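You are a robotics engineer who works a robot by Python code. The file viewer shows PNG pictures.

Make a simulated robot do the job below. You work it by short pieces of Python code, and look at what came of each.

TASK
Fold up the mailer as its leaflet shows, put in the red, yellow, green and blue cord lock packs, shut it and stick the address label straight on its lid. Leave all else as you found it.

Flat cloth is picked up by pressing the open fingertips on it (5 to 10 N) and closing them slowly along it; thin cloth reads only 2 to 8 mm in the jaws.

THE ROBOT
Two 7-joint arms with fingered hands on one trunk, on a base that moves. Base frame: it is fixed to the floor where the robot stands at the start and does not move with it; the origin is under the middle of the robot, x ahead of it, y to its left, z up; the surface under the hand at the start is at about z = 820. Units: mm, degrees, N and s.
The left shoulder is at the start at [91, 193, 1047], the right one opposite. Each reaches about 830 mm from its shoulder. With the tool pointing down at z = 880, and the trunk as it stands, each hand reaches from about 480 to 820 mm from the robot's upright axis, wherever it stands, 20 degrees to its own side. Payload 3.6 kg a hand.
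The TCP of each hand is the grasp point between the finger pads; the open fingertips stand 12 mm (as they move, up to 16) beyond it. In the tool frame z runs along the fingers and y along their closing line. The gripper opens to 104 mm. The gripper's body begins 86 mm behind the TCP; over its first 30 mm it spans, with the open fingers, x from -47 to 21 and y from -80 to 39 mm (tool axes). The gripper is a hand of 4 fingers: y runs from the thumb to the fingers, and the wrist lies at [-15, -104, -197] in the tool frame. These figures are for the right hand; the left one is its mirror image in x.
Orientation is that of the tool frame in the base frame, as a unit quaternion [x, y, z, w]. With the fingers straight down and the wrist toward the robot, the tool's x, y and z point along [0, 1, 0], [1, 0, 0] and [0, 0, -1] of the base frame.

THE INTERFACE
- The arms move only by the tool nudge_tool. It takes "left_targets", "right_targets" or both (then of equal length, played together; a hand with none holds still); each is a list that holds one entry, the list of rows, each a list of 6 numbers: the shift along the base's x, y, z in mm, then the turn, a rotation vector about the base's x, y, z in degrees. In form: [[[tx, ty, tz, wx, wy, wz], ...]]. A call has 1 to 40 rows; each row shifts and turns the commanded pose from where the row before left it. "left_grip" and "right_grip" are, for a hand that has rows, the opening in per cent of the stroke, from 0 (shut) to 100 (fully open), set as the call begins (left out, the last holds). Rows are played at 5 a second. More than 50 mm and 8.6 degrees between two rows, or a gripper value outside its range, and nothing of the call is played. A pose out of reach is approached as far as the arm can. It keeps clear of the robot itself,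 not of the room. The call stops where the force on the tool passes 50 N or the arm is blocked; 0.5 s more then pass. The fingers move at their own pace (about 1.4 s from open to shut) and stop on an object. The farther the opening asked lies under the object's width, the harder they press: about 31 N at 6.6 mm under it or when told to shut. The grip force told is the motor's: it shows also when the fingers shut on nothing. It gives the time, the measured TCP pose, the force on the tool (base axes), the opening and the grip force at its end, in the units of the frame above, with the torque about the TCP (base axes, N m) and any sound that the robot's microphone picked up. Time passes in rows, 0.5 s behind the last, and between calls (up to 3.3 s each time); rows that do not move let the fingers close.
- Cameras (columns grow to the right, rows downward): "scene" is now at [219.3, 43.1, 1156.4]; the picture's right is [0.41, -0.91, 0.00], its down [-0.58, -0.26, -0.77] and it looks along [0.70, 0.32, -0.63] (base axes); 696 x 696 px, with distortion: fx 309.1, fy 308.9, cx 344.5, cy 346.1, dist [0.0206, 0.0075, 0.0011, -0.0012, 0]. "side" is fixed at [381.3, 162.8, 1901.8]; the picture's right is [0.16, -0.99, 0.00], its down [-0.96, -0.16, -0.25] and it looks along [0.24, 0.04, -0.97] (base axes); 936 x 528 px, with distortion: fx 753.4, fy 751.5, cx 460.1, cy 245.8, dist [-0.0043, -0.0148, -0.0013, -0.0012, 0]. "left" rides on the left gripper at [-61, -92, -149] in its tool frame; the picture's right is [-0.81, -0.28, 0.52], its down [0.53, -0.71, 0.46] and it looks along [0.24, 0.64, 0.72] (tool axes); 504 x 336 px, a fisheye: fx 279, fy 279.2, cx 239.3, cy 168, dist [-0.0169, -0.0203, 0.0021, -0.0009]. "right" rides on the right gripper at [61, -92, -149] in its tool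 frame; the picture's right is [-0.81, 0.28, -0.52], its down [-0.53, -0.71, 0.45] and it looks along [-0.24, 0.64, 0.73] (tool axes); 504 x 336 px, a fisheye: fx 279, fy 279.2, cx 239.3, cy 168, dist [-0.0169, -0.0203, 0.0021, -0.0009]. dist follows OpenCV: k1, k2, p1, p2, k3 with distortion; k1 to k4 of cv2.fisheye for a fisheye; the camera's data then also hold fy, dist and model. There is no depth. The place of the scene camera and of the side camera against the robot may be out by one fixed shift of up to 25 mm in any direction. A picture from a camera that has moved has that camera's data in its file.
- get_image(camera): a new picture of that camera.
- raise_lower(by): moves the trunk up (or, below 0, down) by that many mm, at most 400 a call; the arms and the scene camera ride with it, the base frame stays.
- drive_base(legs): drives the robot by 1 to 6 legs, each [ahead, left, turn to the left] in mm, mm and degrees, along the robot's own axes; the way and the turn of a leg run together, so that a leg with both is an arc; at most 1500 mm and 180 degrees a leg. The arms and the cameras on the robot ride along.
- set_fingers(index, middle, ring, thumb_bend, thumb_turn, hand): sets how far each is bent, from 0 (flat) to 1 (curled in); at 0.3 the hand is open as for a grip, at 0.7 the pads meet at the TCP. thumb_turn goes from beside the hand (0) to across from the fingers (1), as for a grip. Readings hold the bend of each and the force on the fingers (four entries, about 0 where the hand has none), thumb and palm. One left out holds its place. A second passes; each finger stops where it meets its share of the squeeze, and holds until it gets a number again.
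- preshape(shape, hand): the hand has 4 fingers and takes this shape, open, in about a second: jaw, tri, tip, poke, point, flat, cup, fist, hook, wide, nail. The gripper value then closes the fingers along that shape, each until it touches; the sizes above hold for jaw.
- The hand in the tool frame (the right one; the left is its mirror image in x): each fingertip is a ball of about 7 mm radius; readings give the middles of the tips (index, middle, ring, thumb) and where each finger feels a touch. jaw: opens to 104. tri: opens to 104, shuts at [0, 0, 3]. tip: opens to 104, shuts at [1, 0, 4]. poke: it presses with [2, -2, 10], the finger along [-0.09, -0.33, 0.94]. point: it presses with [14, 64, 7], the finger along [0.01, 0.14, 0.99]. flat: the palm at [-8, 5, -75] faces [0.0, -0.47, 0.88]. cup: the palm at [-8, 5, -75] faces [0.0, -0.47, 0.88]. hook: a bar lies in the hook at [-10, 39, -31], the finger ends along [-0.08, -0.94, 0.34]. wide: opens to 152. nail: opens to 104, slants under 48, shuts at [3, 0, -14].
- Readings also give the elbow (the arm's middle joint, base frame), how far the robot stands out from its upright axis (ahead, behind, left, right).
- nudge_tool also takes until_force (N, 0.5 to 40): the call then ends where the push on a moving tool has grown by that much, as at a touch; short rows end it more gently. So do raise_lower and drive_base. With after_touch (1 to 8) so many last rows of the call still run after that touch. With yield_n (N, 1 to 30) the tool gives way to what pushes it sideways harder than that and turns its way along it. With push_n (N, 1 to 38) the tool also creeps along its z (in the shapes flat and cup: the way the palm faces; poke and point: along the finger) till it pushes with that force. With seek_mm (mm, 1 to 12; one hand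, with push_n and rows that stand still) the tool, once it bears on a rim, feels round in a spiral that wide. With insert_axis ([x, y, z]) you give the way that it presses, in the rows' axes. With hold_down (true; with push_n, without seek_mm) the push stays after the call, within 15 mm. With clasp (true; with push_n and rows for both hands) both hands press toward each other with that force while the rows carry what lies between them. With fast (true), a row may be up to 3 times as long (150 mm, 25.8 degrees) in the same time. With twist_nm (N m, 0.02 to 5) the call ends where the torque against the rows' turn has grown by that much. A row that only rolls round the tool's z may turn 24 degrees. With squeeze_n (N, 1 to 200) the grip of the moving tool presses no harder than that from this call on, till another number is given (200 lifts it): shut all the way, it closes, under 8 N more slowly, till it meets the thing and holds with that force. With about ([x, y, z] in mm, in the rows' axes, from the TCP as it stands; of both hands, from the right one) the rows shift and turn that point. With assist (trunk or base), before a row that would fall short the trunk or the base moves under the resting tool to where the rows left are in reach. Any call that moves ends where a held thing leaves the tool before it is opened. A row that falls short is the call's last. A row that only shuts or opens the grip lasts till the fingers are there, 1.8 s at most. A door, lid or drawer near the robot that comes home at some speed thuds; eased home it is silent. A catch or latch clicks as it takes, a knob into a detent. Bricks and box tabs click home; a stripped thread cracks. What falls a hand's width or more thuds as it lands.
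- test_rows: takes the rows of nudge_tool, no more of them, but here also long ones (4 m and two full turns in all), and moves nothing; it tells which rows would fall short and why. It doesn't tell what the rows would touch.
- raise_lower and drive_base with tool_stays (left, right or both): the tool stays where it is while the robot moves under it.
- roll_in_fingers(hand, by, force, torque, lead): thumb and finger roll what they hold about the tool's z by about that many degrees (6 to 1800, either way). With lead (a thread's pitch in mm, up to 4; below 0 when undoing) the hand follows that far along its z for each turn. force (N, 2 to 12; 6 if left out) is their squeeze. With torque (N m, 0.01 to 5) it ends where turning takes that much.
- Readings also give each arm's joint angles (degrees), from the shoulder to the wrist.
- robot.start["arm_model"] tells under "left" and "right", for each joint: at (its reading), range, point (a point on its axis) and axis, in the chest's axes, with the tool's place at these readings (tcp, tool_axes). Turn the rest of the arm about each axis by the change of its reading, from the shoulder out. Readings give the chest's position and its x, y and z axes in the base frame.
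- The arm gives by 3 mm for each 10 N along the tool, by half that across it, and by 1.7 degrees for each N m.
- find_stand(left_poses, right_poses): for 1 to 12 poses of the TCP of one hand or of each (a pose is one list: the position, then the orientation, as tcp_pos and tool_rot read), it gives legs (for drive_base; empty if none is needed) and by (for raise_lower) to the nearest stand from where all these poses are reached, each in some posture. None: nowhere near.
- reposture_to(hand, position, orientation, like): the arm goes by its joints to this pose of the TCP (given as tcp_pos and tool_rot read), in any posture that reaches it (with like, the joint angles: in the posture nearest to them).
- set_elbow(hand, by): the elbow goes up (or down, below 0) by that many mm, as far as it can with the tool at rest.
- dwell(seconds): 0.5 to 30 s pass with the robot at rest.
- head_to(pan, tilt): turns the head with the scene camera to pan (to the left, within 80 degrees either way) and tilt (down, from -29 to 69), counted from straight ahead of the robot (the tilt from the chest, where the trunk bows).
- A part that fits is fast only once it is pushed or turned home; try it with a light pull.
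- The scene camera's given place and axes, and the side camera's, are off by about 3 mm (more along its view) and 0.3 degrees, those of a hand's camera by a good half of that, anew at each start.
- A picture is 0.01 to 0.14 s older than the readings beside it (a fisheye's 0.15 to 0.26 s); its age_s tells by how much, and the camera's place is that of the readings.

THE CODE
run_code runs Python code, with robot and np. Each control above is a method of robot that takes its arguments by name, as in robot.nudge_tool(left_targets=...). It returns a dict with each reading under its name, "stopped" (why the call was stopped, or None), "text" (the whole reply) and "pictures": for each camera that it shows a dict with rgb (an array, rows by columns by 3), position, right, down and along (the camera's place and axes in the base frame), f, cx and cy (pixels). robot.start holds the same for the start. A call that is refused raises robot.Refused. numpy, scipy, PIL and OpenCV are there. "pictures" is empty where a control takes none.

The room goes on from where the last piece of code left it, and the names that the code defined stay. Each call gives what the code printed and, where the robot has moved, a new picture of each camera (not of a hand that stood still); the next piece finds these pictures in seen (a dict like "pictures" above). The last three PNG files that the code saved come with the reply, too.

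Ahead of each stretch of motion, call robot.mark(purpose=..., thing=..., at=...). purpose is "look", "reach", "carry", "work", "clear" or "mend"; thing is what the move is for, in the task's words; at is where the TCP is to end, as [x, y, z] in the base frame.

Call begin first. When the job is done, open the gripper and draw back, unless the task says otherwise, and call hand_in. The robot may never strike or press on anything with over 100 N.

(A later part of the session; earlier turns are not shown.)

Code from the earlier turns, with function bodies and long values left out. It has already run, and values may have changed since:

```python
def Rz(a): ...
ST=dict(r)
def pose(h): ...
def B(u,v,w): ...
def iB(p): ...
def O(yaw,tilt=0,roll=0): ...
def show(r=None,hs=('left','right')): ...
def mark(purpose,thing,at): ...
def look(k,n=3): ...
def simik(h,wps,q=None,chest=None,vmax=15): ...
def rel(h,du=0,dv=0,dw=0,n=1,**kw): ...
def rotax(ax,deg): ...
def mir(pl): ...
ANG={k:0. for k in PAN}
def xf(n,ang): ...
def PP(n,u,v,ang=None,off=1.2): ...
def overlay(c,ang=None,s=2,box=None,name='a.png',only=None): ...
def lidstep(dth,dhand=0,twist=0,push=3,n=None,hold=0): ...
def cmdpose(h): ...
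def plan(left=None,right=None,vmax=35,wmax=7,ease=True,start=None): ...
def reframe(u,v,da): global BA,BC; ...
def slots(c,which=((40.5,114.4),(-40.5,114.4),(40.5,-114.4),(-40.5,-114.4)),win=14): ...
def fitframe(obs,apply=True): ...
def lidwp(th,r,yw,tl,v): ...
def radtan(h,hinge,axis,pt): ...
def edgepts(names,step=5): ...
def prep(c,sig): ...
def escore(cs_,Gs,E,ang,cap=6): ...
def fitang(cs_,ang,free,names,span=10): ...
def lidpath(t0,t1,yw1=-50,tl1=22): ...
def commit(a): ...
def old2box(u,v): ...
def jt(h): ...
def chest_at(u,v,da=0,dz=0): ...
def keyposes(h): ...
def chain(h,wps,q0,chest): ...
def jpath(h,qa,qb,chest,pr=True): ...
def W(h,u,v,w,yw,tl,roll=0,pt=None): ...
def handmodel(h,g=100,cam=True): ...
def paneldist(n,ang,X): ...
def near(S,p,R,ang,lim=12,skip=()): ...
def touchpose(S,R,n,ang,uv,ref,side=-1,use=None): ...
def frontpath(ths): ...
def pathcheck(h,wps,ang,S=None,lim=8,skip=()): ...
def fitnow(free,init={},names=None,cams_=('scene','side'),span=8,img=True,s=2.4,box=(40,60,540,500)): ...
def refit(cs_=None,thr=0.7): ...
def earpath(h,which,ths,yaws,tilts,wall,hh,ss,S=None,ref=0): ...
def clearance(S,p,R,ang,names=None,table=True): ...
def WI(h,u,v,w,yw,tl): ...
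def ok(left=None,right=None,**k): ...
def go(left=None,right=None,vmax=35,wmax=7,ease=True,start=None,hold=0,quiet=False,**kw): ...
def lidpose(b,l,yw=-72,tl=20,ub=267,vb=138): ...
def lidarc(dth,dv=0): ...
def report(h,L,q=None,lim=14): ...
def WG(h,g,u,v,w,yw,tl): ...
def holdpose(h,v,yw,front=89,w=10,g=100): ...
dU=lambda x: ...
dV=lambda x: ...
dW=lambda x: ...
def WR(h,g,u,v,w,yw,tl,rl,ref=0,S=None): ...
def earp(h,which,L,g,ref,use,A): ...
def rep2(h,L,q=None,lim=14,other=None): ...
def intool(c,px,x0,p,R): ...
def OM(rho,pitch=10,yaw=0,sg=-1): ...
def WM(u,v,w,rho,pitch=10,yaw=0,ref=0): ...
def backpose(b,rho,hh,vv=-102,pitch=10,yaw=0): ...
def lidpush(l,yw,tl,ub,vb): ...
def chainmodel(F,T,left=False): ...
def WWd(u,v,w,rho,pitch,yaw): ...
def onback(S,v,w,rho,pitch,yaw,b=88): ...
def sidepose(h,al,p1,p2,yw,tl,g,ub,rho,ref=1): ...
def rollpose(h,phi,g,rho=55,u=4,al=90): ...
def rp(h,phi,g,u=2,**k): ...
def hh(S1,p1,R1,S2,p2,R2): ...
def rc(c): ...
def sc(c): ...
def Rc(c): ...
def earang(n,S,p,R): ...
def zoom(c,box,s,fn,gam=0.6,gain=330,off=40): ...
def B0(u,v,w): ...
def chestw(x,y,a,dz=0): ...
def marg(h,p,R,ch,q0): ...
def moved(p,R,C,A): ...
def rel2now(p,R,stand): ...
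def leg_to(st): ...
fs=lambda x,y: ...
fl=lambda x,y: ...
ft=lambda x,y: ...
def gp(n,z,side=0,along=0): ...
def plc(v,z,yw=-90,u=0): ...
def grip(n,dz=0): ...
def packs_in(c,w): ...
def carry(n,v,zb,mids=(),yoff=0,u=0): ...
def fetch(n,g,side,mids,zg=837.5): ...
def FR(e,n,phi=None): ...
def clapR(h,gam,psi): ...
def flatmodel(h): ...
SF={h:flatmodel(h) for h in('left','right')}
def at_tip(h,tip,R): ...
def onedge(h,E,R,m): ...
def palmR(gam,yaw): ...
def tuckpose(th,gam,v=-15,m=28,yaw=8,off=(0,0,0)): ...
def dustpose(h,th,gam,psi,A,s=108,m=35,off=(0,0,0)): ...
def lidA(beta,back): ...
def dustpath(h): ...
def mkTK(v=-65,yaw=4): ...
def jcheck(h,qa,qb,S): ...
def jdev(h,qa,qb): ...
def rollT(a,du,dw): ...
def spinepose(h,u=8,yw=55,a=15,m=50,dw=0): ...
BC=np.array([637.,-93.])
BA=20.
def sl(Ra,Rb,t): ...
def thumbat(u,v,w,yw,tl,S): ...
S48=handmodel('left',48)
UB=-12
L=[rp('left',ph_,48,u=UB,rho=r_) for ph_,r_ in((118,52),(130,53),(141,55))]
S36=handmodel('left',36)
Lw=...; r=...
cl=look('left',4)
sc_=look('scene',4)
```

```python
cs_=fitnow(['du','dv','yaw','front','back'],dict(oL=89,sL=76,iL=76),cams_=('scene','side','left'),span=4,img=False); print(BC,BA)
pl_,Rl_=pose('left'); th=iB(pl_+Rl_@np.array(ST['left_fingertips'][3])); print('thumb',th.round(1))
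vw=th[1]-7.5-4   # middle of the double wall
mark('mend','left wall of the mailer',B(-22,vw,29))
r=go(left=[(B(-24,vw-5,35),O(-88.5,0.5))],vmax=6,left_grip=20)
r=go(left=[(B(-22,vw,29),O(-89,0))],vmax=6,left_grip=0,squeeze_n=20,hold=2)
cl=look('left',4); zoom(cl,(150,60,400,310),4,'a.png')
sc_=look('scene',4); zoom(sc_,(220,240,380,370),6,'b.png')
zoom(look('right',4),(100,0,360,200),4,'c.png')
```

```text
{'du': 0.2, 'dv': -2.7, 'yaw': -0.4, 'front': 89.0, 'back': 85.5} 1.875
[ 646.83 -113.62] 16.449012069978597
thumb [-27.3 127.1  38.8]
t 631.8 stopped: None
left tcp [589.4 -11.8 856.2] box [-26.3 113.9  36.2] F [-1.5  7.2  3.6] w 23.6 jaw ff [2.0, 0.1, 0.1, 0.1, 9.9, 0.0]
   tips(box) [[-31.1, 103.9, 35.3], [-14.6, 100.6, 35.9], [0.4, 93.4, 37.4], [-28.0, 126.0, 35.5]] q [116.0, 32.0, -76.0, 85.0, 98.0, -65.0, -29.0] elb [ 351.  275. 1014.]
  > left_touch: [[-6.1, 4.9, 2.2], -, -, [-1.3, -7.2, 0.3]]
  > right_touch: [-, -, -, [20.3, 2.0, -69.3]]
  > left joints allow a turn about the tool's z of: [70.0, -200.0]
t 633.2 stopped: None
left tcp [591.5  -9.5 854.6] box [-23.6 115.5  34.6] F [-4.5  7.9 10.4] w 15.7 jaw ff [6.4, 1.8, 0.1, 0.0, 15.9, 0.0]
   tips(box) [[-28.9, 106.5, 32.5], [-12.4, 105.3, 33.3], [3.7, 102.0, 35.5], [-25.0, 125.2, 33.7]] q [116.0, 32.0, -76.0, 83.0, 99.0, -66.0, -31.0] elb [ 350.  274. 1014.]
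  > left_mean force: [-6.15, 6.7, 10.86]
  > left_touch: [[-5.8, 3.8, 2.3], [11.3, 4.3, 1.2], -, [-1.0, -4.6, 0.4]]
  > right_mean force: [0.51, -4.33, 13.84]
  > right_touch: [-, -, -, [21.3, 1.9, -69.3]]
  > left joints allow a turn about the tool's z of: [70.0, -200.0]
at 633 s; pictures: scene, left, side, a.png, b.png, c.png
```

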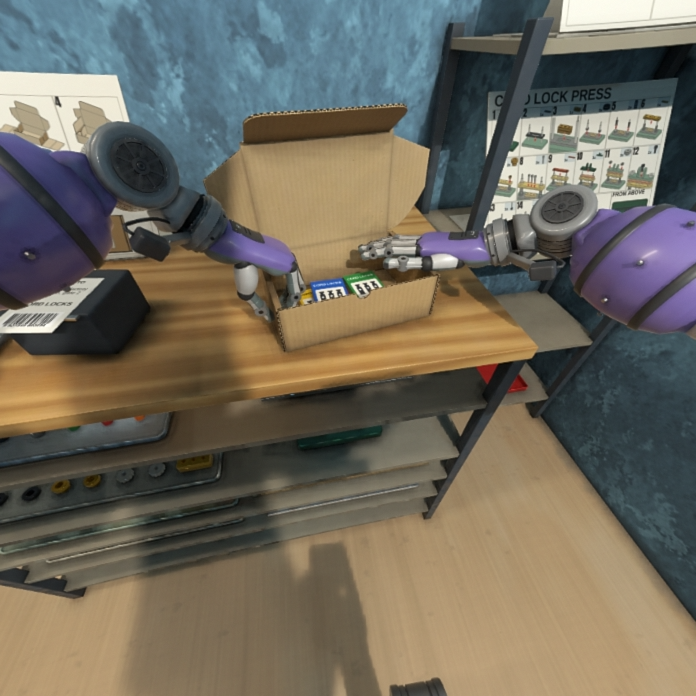

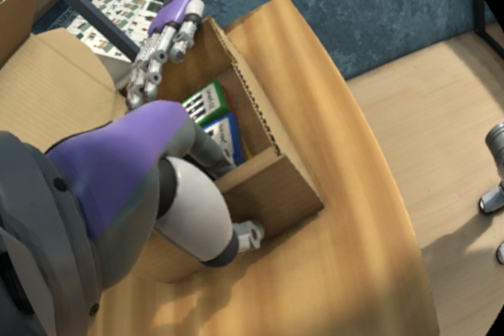

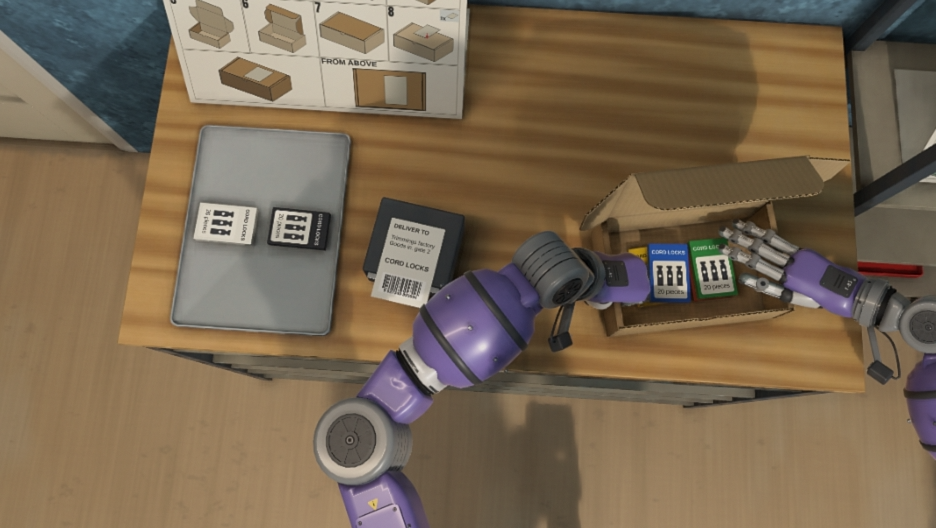

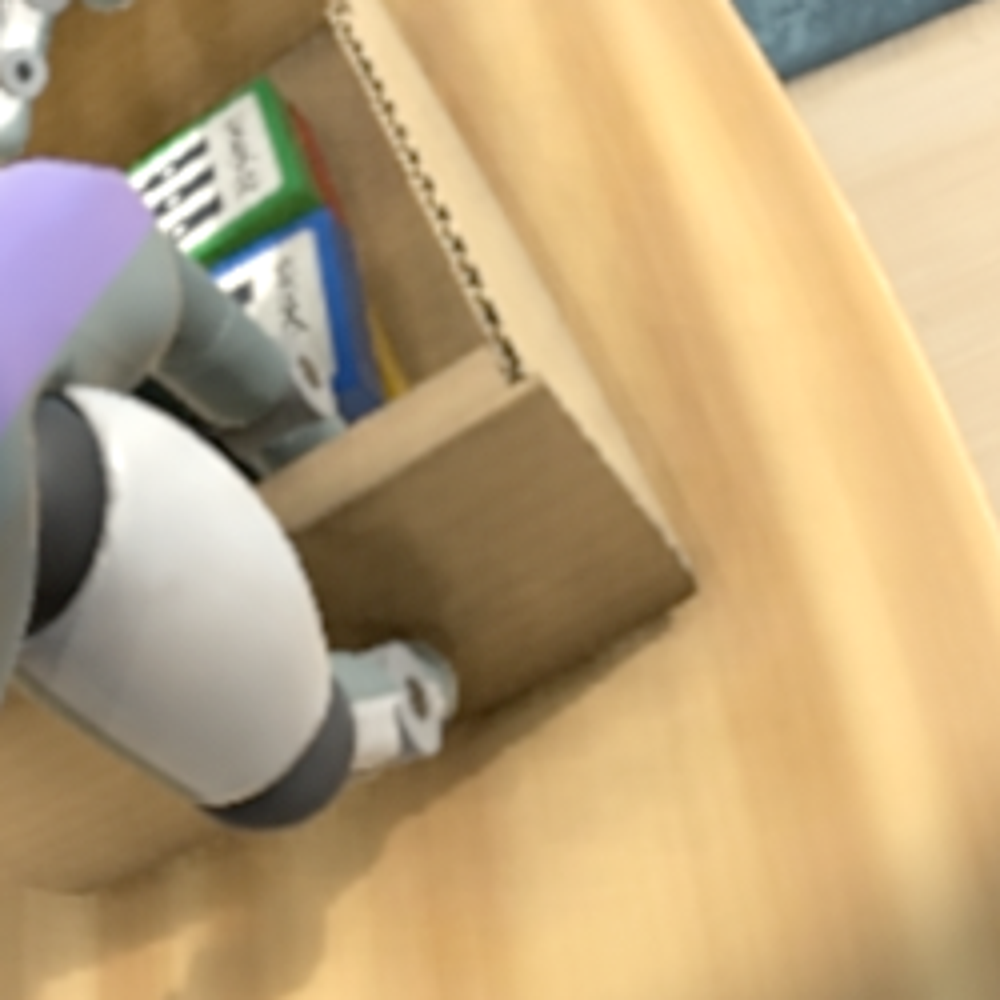

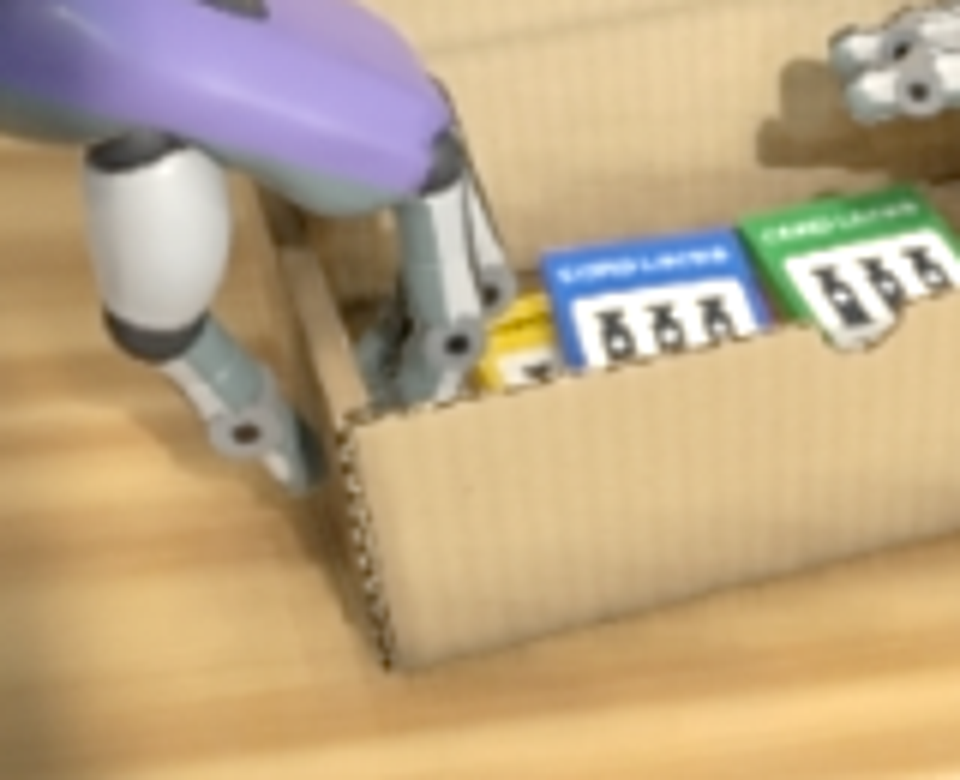

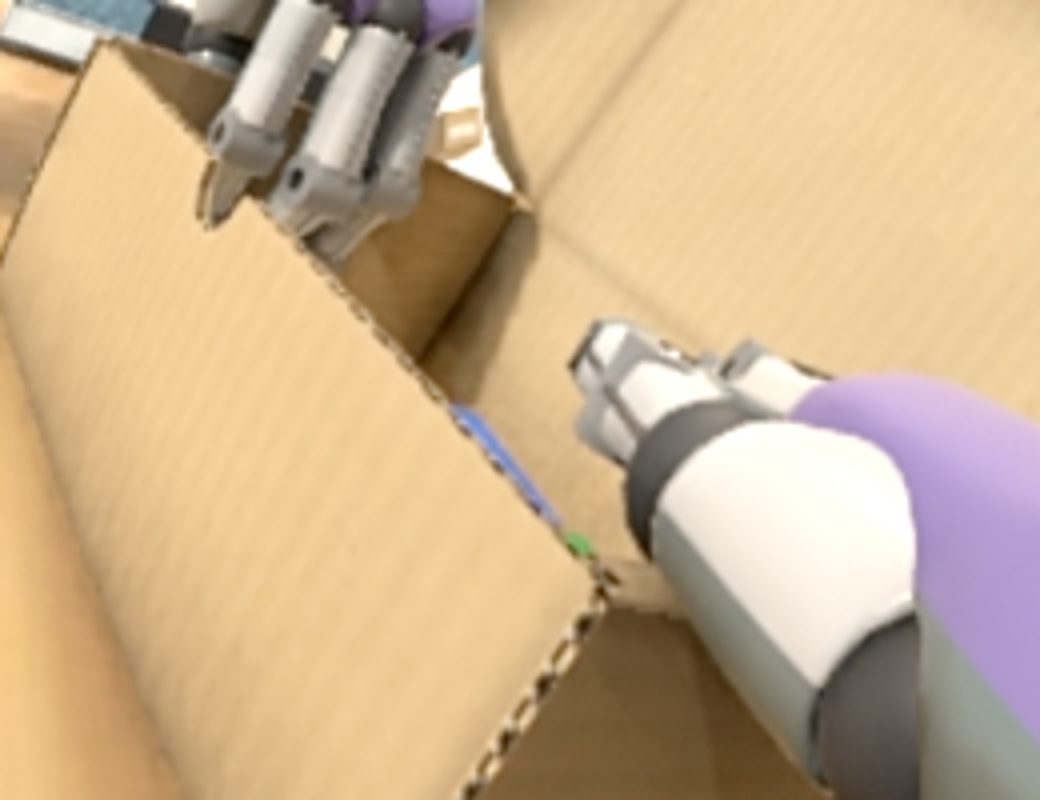

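```python
mark('mend','left wall of the mailer',B(-23,117,22))
r=rel('left',du=-3,dv=1.5,dw=-13,n=5,left_grip=0,squeeze_n=200)
cl=look('left',4); zoom(cl,(150,60,400,310),4,'a.png')
sc_=look('scene',4); zoom(sc_,(220,240,380,370),6,'b.png')
```

```text
t 634.7 stopped: None
left tcp [591.1 -10.3 851.1] box [-24.2 114.9  31.1] F [-1.8  7.  27. ] w 12.8 jaw ff [17.3, 6.4, 2.0, 0.0, 30.6, 0.0]
   tips(box) [[-25.8, 107.0, 30.1], [-13.1, 105.7, 30.2], [3.8, 105.3, 32.1], [-22.9, 124.4, 30.6]] q [116.0, 32.0, -77.0, 84.0, 100.0, -64.0, -31.0] elb [ 350.  273. 1019.]
  > left_touch: [[-2.1, 4.3, 1.3], [9.6, 5.1, 1.7], [28.4, 4.4, -1.1], [1.8, -4.4, 1.5]]
  > right_touch: [-, -, -, [20.1, 1.7, -68.4]]
  > left joints allow a turn about the tool's z of: [70.0, -200.0]
at 635 s; pictures: scene, left, side, a.png, b.png
```

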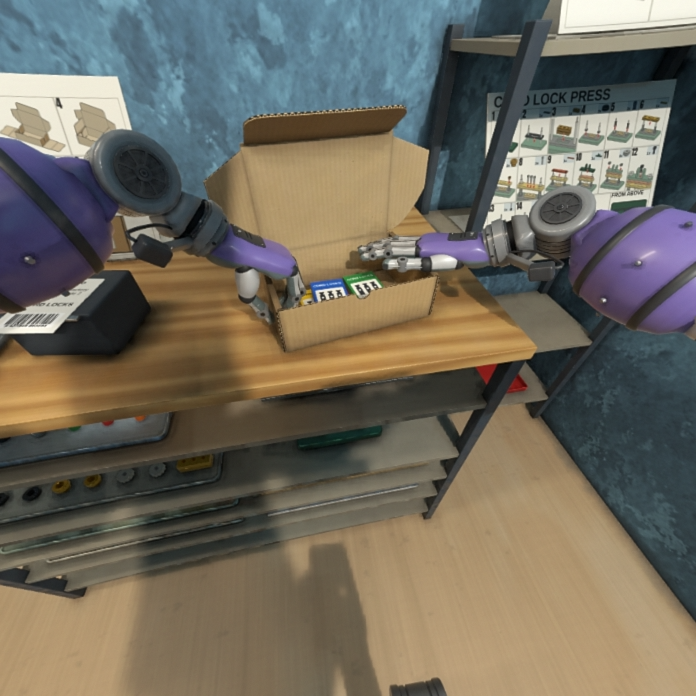

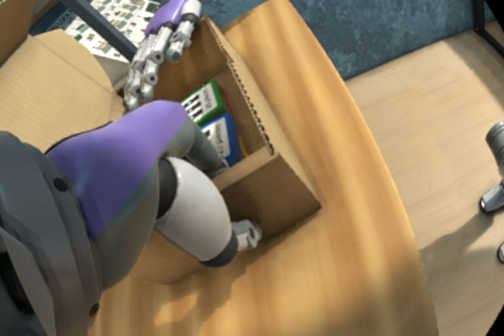

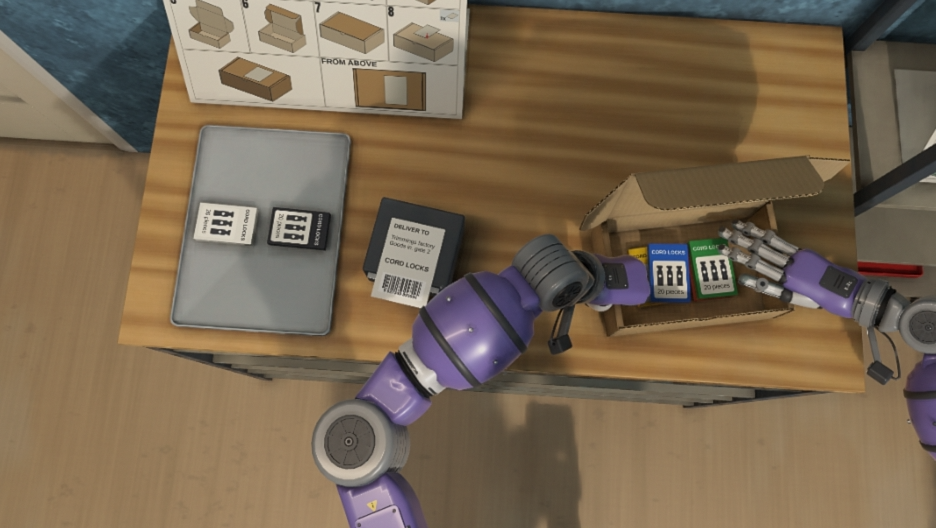

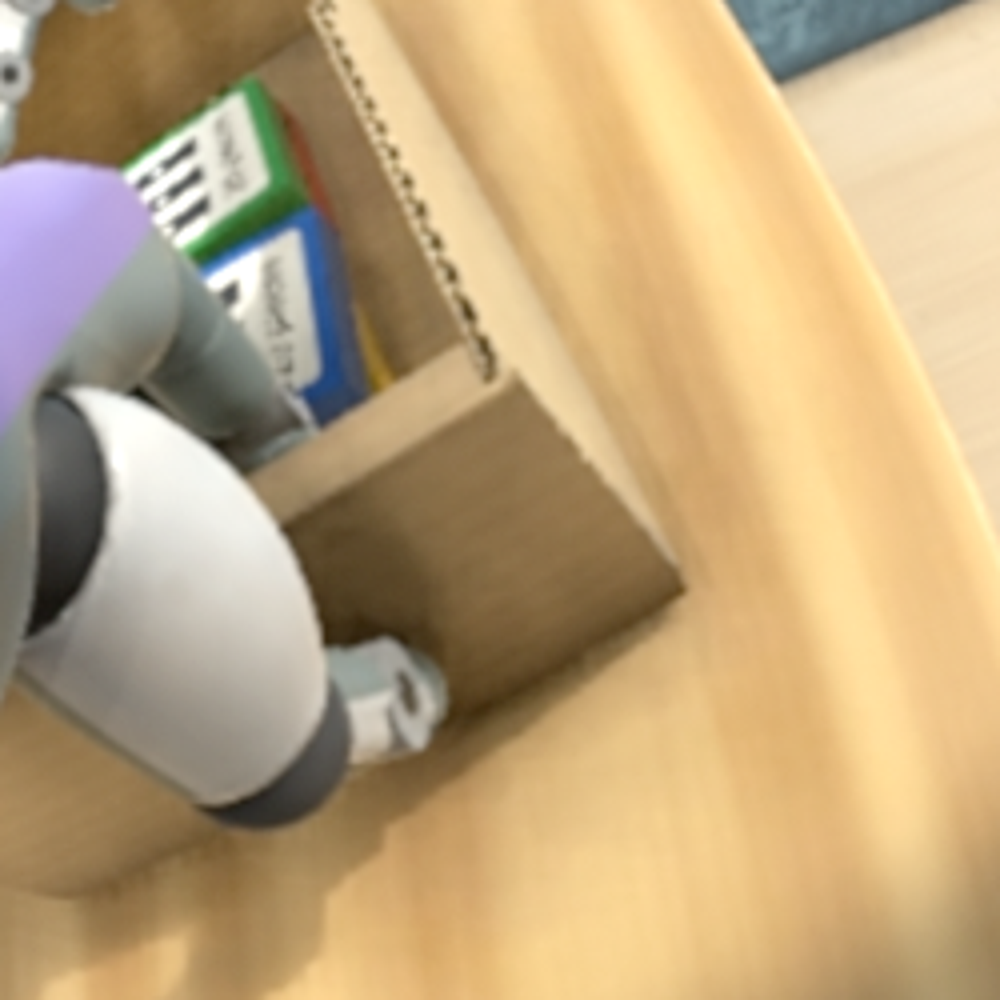

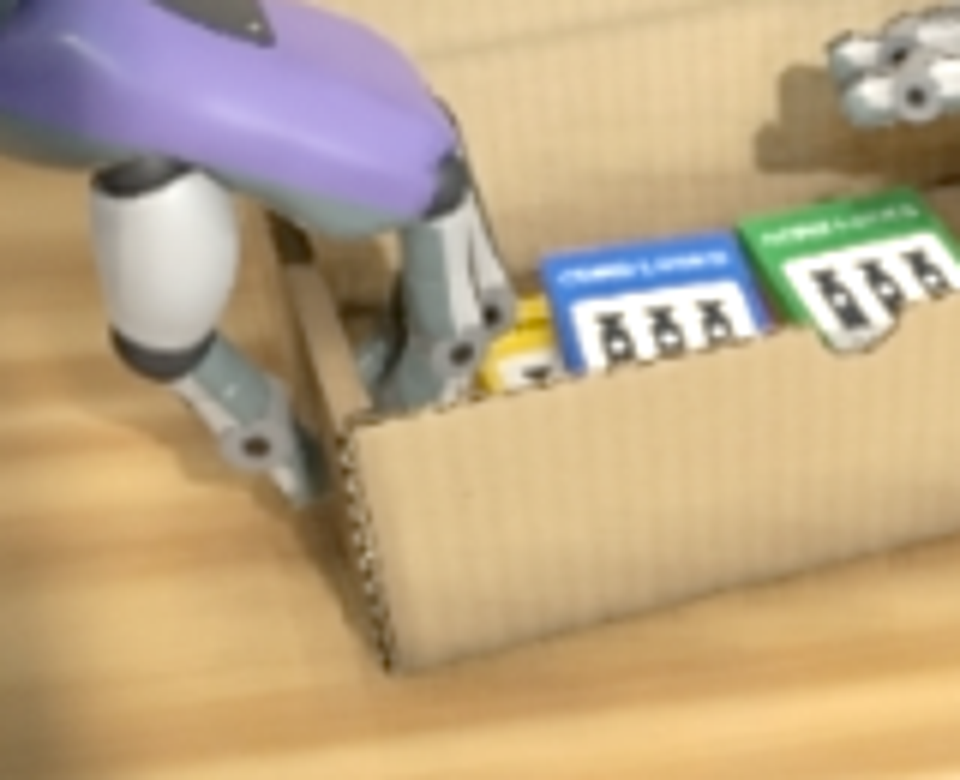

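```python
ANG.update(oL=90,sL=90,iL=90,back=86,lid=2,front=88)
BCo,BAo=BC.copy(),BA
pl_,Rl_=pose('left'); pb=iB(pl_); Rb=Rz(BA).T@Rl_
pr_,Rr__=pose('right')
R1w=[(pr_+np.array([0,-2,26.]),Rr__)]
BC=np.array([662.,-58.]); BA=5.3
Lend=(B(pb[0],pb[1],pb[2]+0.5),Rz(BA)@Rb)
Rpre=dustpose('right',0,41,14,{**ANG,'dR':0},s=76,m=32,off=(-4,26,0))
tipn=lambda w_,h='right':iB(w_[0]+w_[1]@SF[h][1,:3]).round()
Rw=R1w+[at_tip('right',B(58,-170,122),sl(Rr__,Rpre[1],0.35)),at_tip('right',B(84,-200,138),sl(Rr__,Rpre[1],0.75)),Rpre]
for i in range(len(Rw)): print(tipn(Rw[i]),simik('right',Rw[:i+1]),near(SF['right'],*Rw[i],ANG,50))
print(Lend[0].round(),simik('left',[Lend]))
BC,BA=BCo,BAo
for i in range(len(Rw)): print(tipn(Rw[i]),near(SF['right'],*Rw[i],ANG,30))
print(cmdpose('left')[0].round(1),pl_)
```

```text
[ 32. -97.  98.] (array([ 90.,  50., -45.,  79., 111., -59., -48.]), np.float64(0.0), array([ 330., -484.,  949.])) {'front': (39, 22), 'back': (33, 2), 'lid': (28, 2), 'eFR': (29, 3), 'eBR': (16, 2), 'dR': (28, 2), 'oR': (12, 2), 'sR': (11, 2), 'iR': (12, 2)}
[  58. -170.  122.] (array([ 88.,  43., -24.,  62., 111., -81., -26.]), np.float64(0.0), array([ 345., -458.,  934.])) {'dR': (17, 1)}
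[  84. -200.  138.] (array([ 90.,  38., -14.,  54., 111., -86.,   8.]), np.float64(0.0), array([ 359., -438.,  933.])) {'dR': (19, 1)}
[ 108. -186.  145.] (array([ 90.,  32.,  -9.,  54., 108., -82.,  34.]), np.float64(0.0), array([ 370., -416.,  927.])) {'dR': (17, 10)}
[627.  54. 852.] (array([112.,  27., -65.,  61., 102., -81., -59.]), np.float64(0.0), array([ 359.,  253., 1003.]))
[ 43. -53.  98.] {'front': (22, 25), 'back': (27, 2), 'lid': (21, 2), 'eFR': (25, 25), 'eBR': (22, 19), 'oR': (15, 20), 'sR': (13, 19), 'iR': (15, 19)}
[  54. -129.  122.] {'lid': (26, 1), 'dR': (16, 2)}
[  74. -163.  138.] {'dR': (1, 1)}
[ 101. -154.  145.] {'dR': (-6, 4)}
[591.7 -11.3 843. ] [591.1 -10.3 851.1]
at 635 s; pictures: none, as the robot has not moved
```

```python
mark('carry','mailer',Lend[0])
r=go(left=[(pl_+np.array([0,0,-0.6]),Rl_)],right=R1w,vmax=14,wmax=3)
print('F',np.round(r['left_contact_force'],1))
pl2,Rl2=pose('left')
Lend=(np.r_[Lend[0][:2],pl2[2]-0.3],Lend[1])
r=go(left=[(*Lend,12)],right=Rw[1:],vmax=25,wmax=7)
BC=np.array([662.,-58.]); BA=5.3
cs_=fitnow(['du','dv','yaw','back','lid','dR','dL','tuck'],{},cams_=('scene','side','right'),span=8); print(BC,BA)
```

```text
t 636.3 stopped: None
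left tcp [591.  -10.1 851.6] box [-24.2 115.1  31.6] F [-0.3  3.  15.1] w 12.2 jaw ff [17.3, 6.7, 2.3, 0.0, 27.9, 0.1]
   tips(box) [[-26.4, 106.7, 30.1], [-13.2, 106.0, 30.6], [3.7, 105.6, 32.4], [-23.7, 123.9, 30.4]] q [116.0, 32.0, -77.0, 84.0, 100.0, -64.0, -31.0] elb [ 350.  278. 1017.]
right tcp [ 651.  -225.4  852.6] box [ -27.7 -108.4   32.6] F [0.4 0.1 0.6] w 96.0 flat ff [0.1, 0.0, 0.0, 0.0, 0.1, 0.0]
   tips(box) [[18.5, -45.1, 94.2], [44.5, -51.1, 92.1], [52.7, -73.0, 90.0], [-32.1, -60.6, 101.4]] q [93.0, 52.0, -51.0, 80.0, 115.0, -56.0, -49.0] elb [ 332. -490.  957.]
  > left_touch: [[-1.3, 3.6, 1.1], [10.2, 5.6, 1.0], [27.9, 5.0, -0.3], [1.5, -4.3, 1.0]]
  > left joints allow a turn about the tool's z of: [70.0, -200.0]
  > right joints allow a turn about the tool's z of: [220.0, -70.0]
F [-1.1  2.8 15.1]
t 640.4 stopped: None
left tcp [626.9  52.2 850.1] box [ 27.8 164.7  30.1] F [-1.5 -1.4  3.5] w 11.4 jaw ff [18.2, 7.2, 1.6, 0.0, 25.4, 0.0]
   tips(box) [[21.7, 154.9, 27.8], [37.6, 153.0, 28.0], [52.0, 150.1, 31.0], [28.0, 174.0, 30.2]] q [116.0, 29.0, -72.0, 62.0, 108.0, -78.0, -59.0] elb [ 360.  259. 1016.]
right tcp [ 687.3 -247.9 1002.4] box [   0.8 -140.2  182.4] F [1.1 0.2 0.5] w 96.0 flat ff [0.0, 0.0, 0.1, 0.0, 0.0, 0.0]
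   tips(box) [[97.3, -162.1, 170.5], [102.8, -155.4, 145.2], [88.0, -158.7, 127.3], [66.1, -187.3, 205.8]] q [100.0, 47.0, -47.0, 54.0, 143.0, -68.0, 24.0] elb [ 361. -468.  970.]
  > left_touch: [[-3.2, 6.1, 3.1], [10.1, 4.6, 2.4], [26.9, 5.5, -0.6], [-0.9, -3.0, -0.2]]
  > left joints allow a turn about the tool's z of: [30.0, -200.0]
  > right joints allow a turn about the tool's z of: [50.0, -50.0]
{'du': 12.7, 'dv': -4.3, 'yaw': 3.8, 'back': 86.3, 'lid': 0.0, 'dR': 0.5, 'dL': 34.7, 'tuck': 60.6} 2.02
[675.05 -61.12] 9.124953593288065
at 640 s; pictures: scene, right, left, side, a.png, b.png, c.png
```

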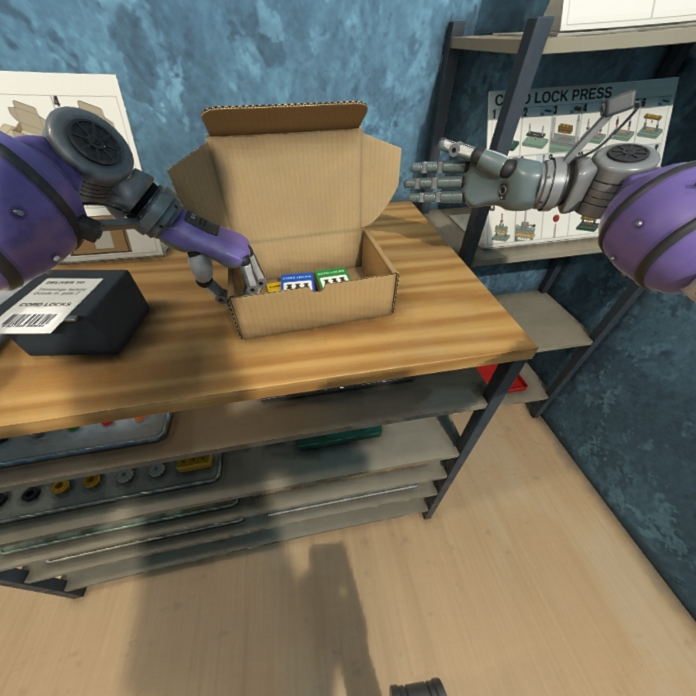

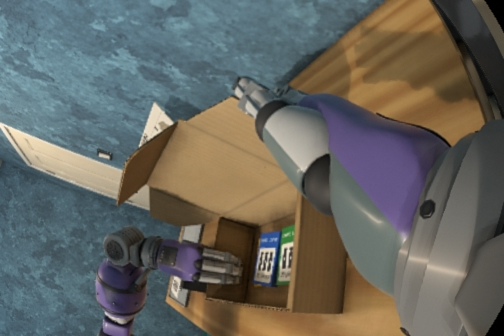

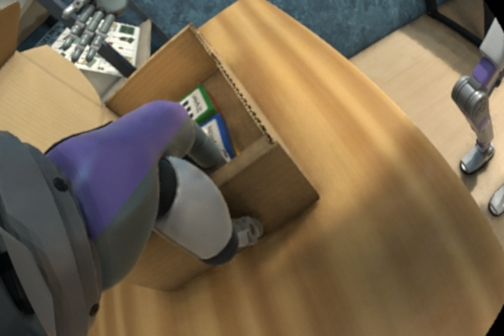

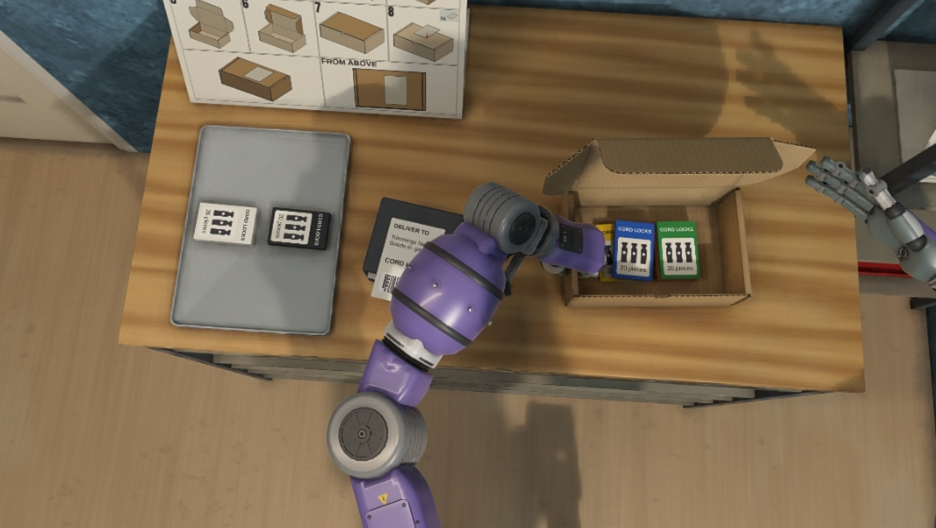

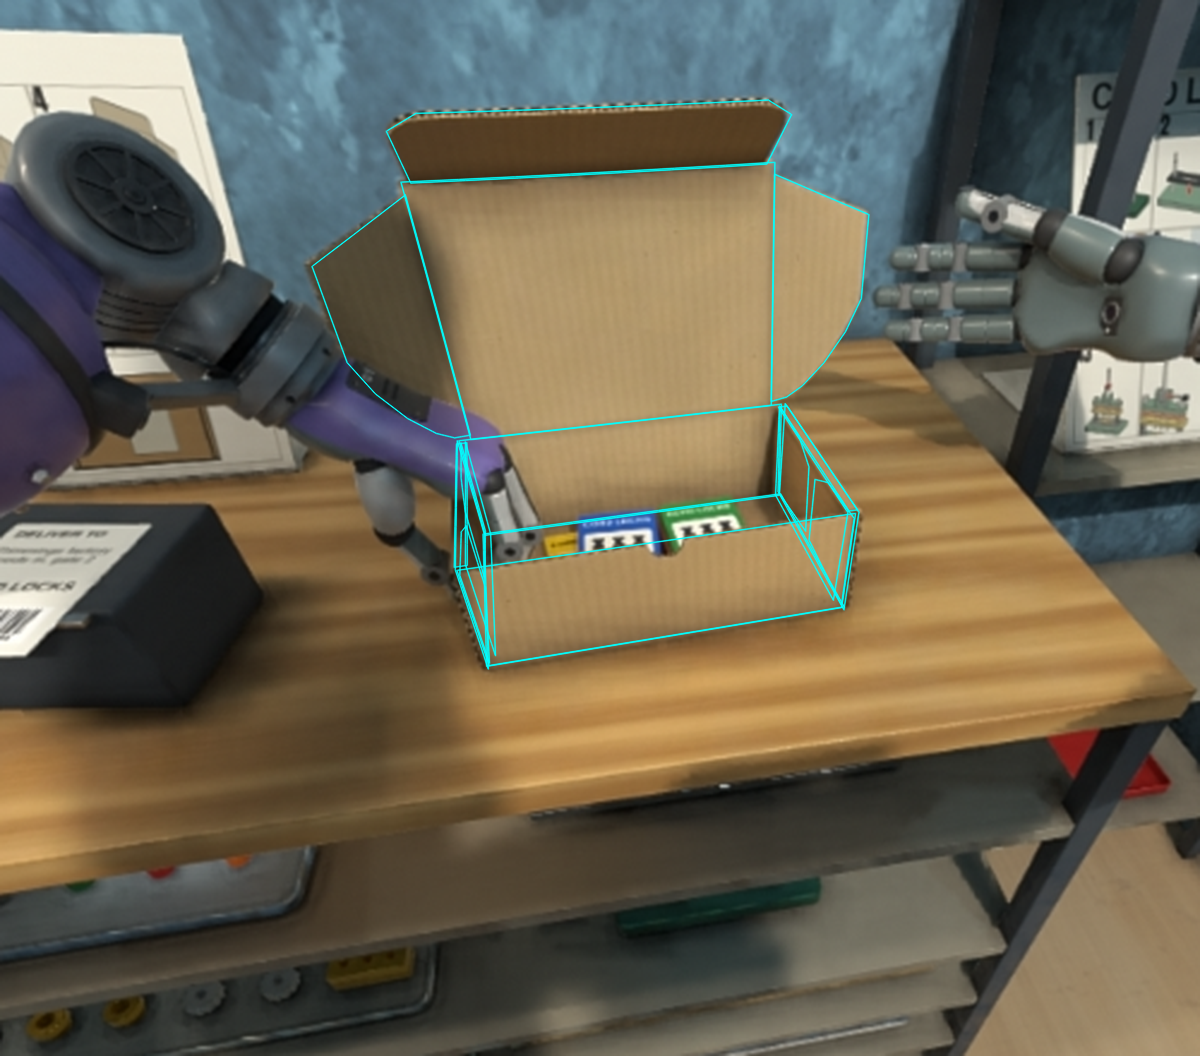

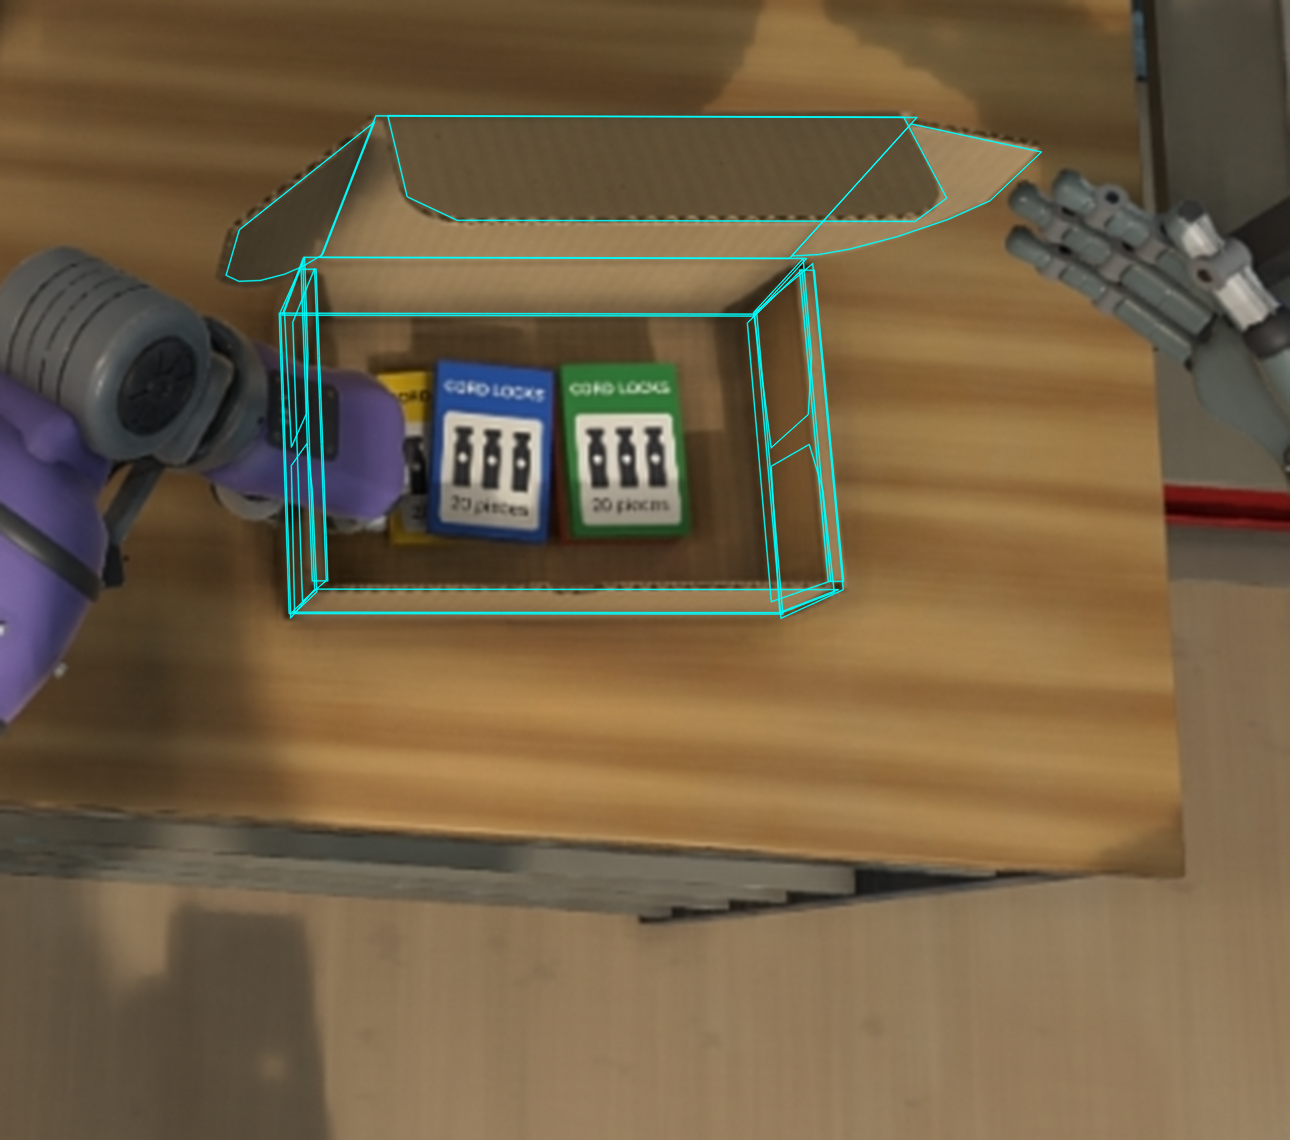

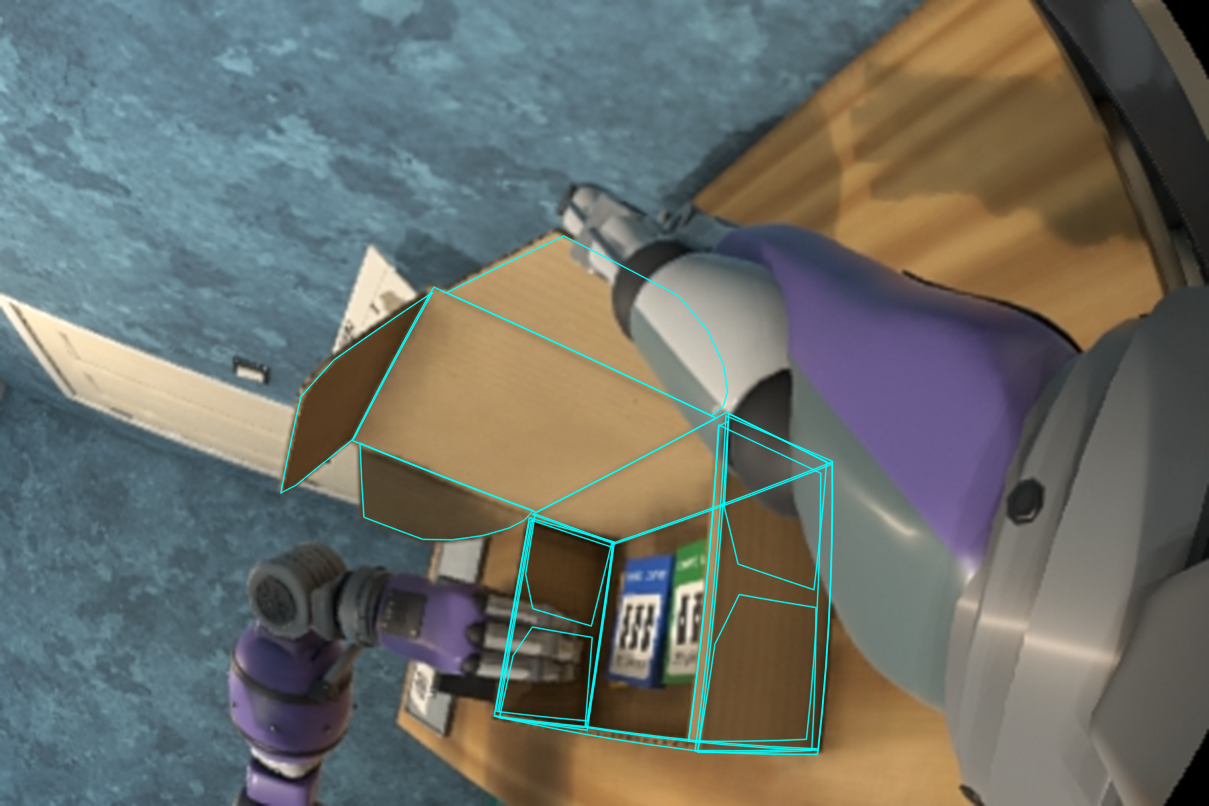

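```python
pl_,Rl_=pose('left'); pc_,Rc__=cmdpose('left'); pb=iB(pc_); Rb=Rz(BA).T@Rc__
BCo,BAo=BC.copy(),BA
BC=np.array([660.,-60.]); BA=5.0
Lend=(B(*pb)+np.array([0,0,0.7]),Rz(BA)@Rb); print((Lend[0]-pc_).round(1))
Rw=[dustpose('right',0,41,14,{**ANG,'dR':0},s=76,m=32,off=(4,16,0))]
print(tipn(pose('right')),tipn(Rw[0]),near(SF['right'],*Rw[0],ANG,70))
mark('carry','mailer',Lend[0])
r=go(left=[Lend],right=Rw,vmax=5,wmax=1.5)
r=rel('left',dw=-7,n=2)
cs_=fitnow(['du','dv','yaw','back','lid','dR'],{},cams_=('scene','side','right'),span=6); print(BC,BA)
```

```text
[-6.8  4.3  0.7]
[ 112. -184.  146.] [ 118. -176.  145.] {'lid': (66, 1), 'dR': (15, 11), 'post': (62, 28)}
t 642.3 stopped: None
left tcp [620.9  57.2 851.4] box [-28.7 120.2  31.4] F [ 2.  -1.1  3.5] w 11.3 jaw ff [18.8, 6.5, 0.5, 0.1, 24.8, 0.0]
   tips(box) [[-33.5, 110.3, 28.9], [-17.5, 109.9, 29.4], [-1.7, 109.8, 31.9], [-29.2, 128.1, 30.1]] q [116.0, 29.0, -71.0, 62.0, 109.0, -80.0, -63.0] elb [ 361.  258. 1014.]
right tcp [ 693.1 -237.7 1001.7] box [  17.5 -179.9  181.7] F [-0.5  0.1  0.3] w 96.0 flat ff [0.1, 0.0, 0.0, 0.1, 0.1, 0.1]
   tips(box) [[116.4, -183.3, 169.8], [120.5, -176.0, 144.4], [106.6, -182.3, 126.6], [90.6, -213.4, 205.5]] q [100.0, 46.0, -47.0, 56.0, 142.0, -66.0, 25.0] elb [ 364. -465.  972.]
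  > left_touch: [[-4.2, 6.3, 2.2], [9.7, 5.4, 2.8], [26.3, 3.1, -0.6], [0.3, -3.3, 0.8]]
  > left joints allow a turn about the tool's z of: [30.0, -210.0]
  > right joints allow a turn about the tool's z of: [50.0, -50.0]
t 643.1 stopped: None
left tcp [620.8  57.4 850.7] box [-28.8 120.4  30.7] F [ 2.1 -0.6 15.1] w 11.7 jaw ff [20.0, 7.4, 0.6, 0.0, 27.1, 0.0]
   tips(box) [[-33.6, 110.5, 28.3], [-18.7, 110.8, 30.4], [-1.8, 110.0, 31.3], [-28.8, 128.2, 29.8]] q [115.0, 29.0, -71.0, 62.0, 109.0, -80.0, -64.0] elb [ 360.  261. 1012.]
  > left_touch: [[-3.9, 7.2, 1.7], [10.0, 5.3, 1.5], [26.0, 2.6, -0.9], [0.3, -3.2, 1.3]]
  > left joints allow a turn about the tool's z of: [30.0, -210.0]
{'du': 8.1, 'dv': 3.1, 'yaw': 3.8, 'back': 85.7, 'lid': 0.5, 'dR': 0.8} 2.007
[667.75 -56.2 ] 8.815823122303016
at 643 s; pictures: scene, right, left, side, a.png, b.png, c.png
```

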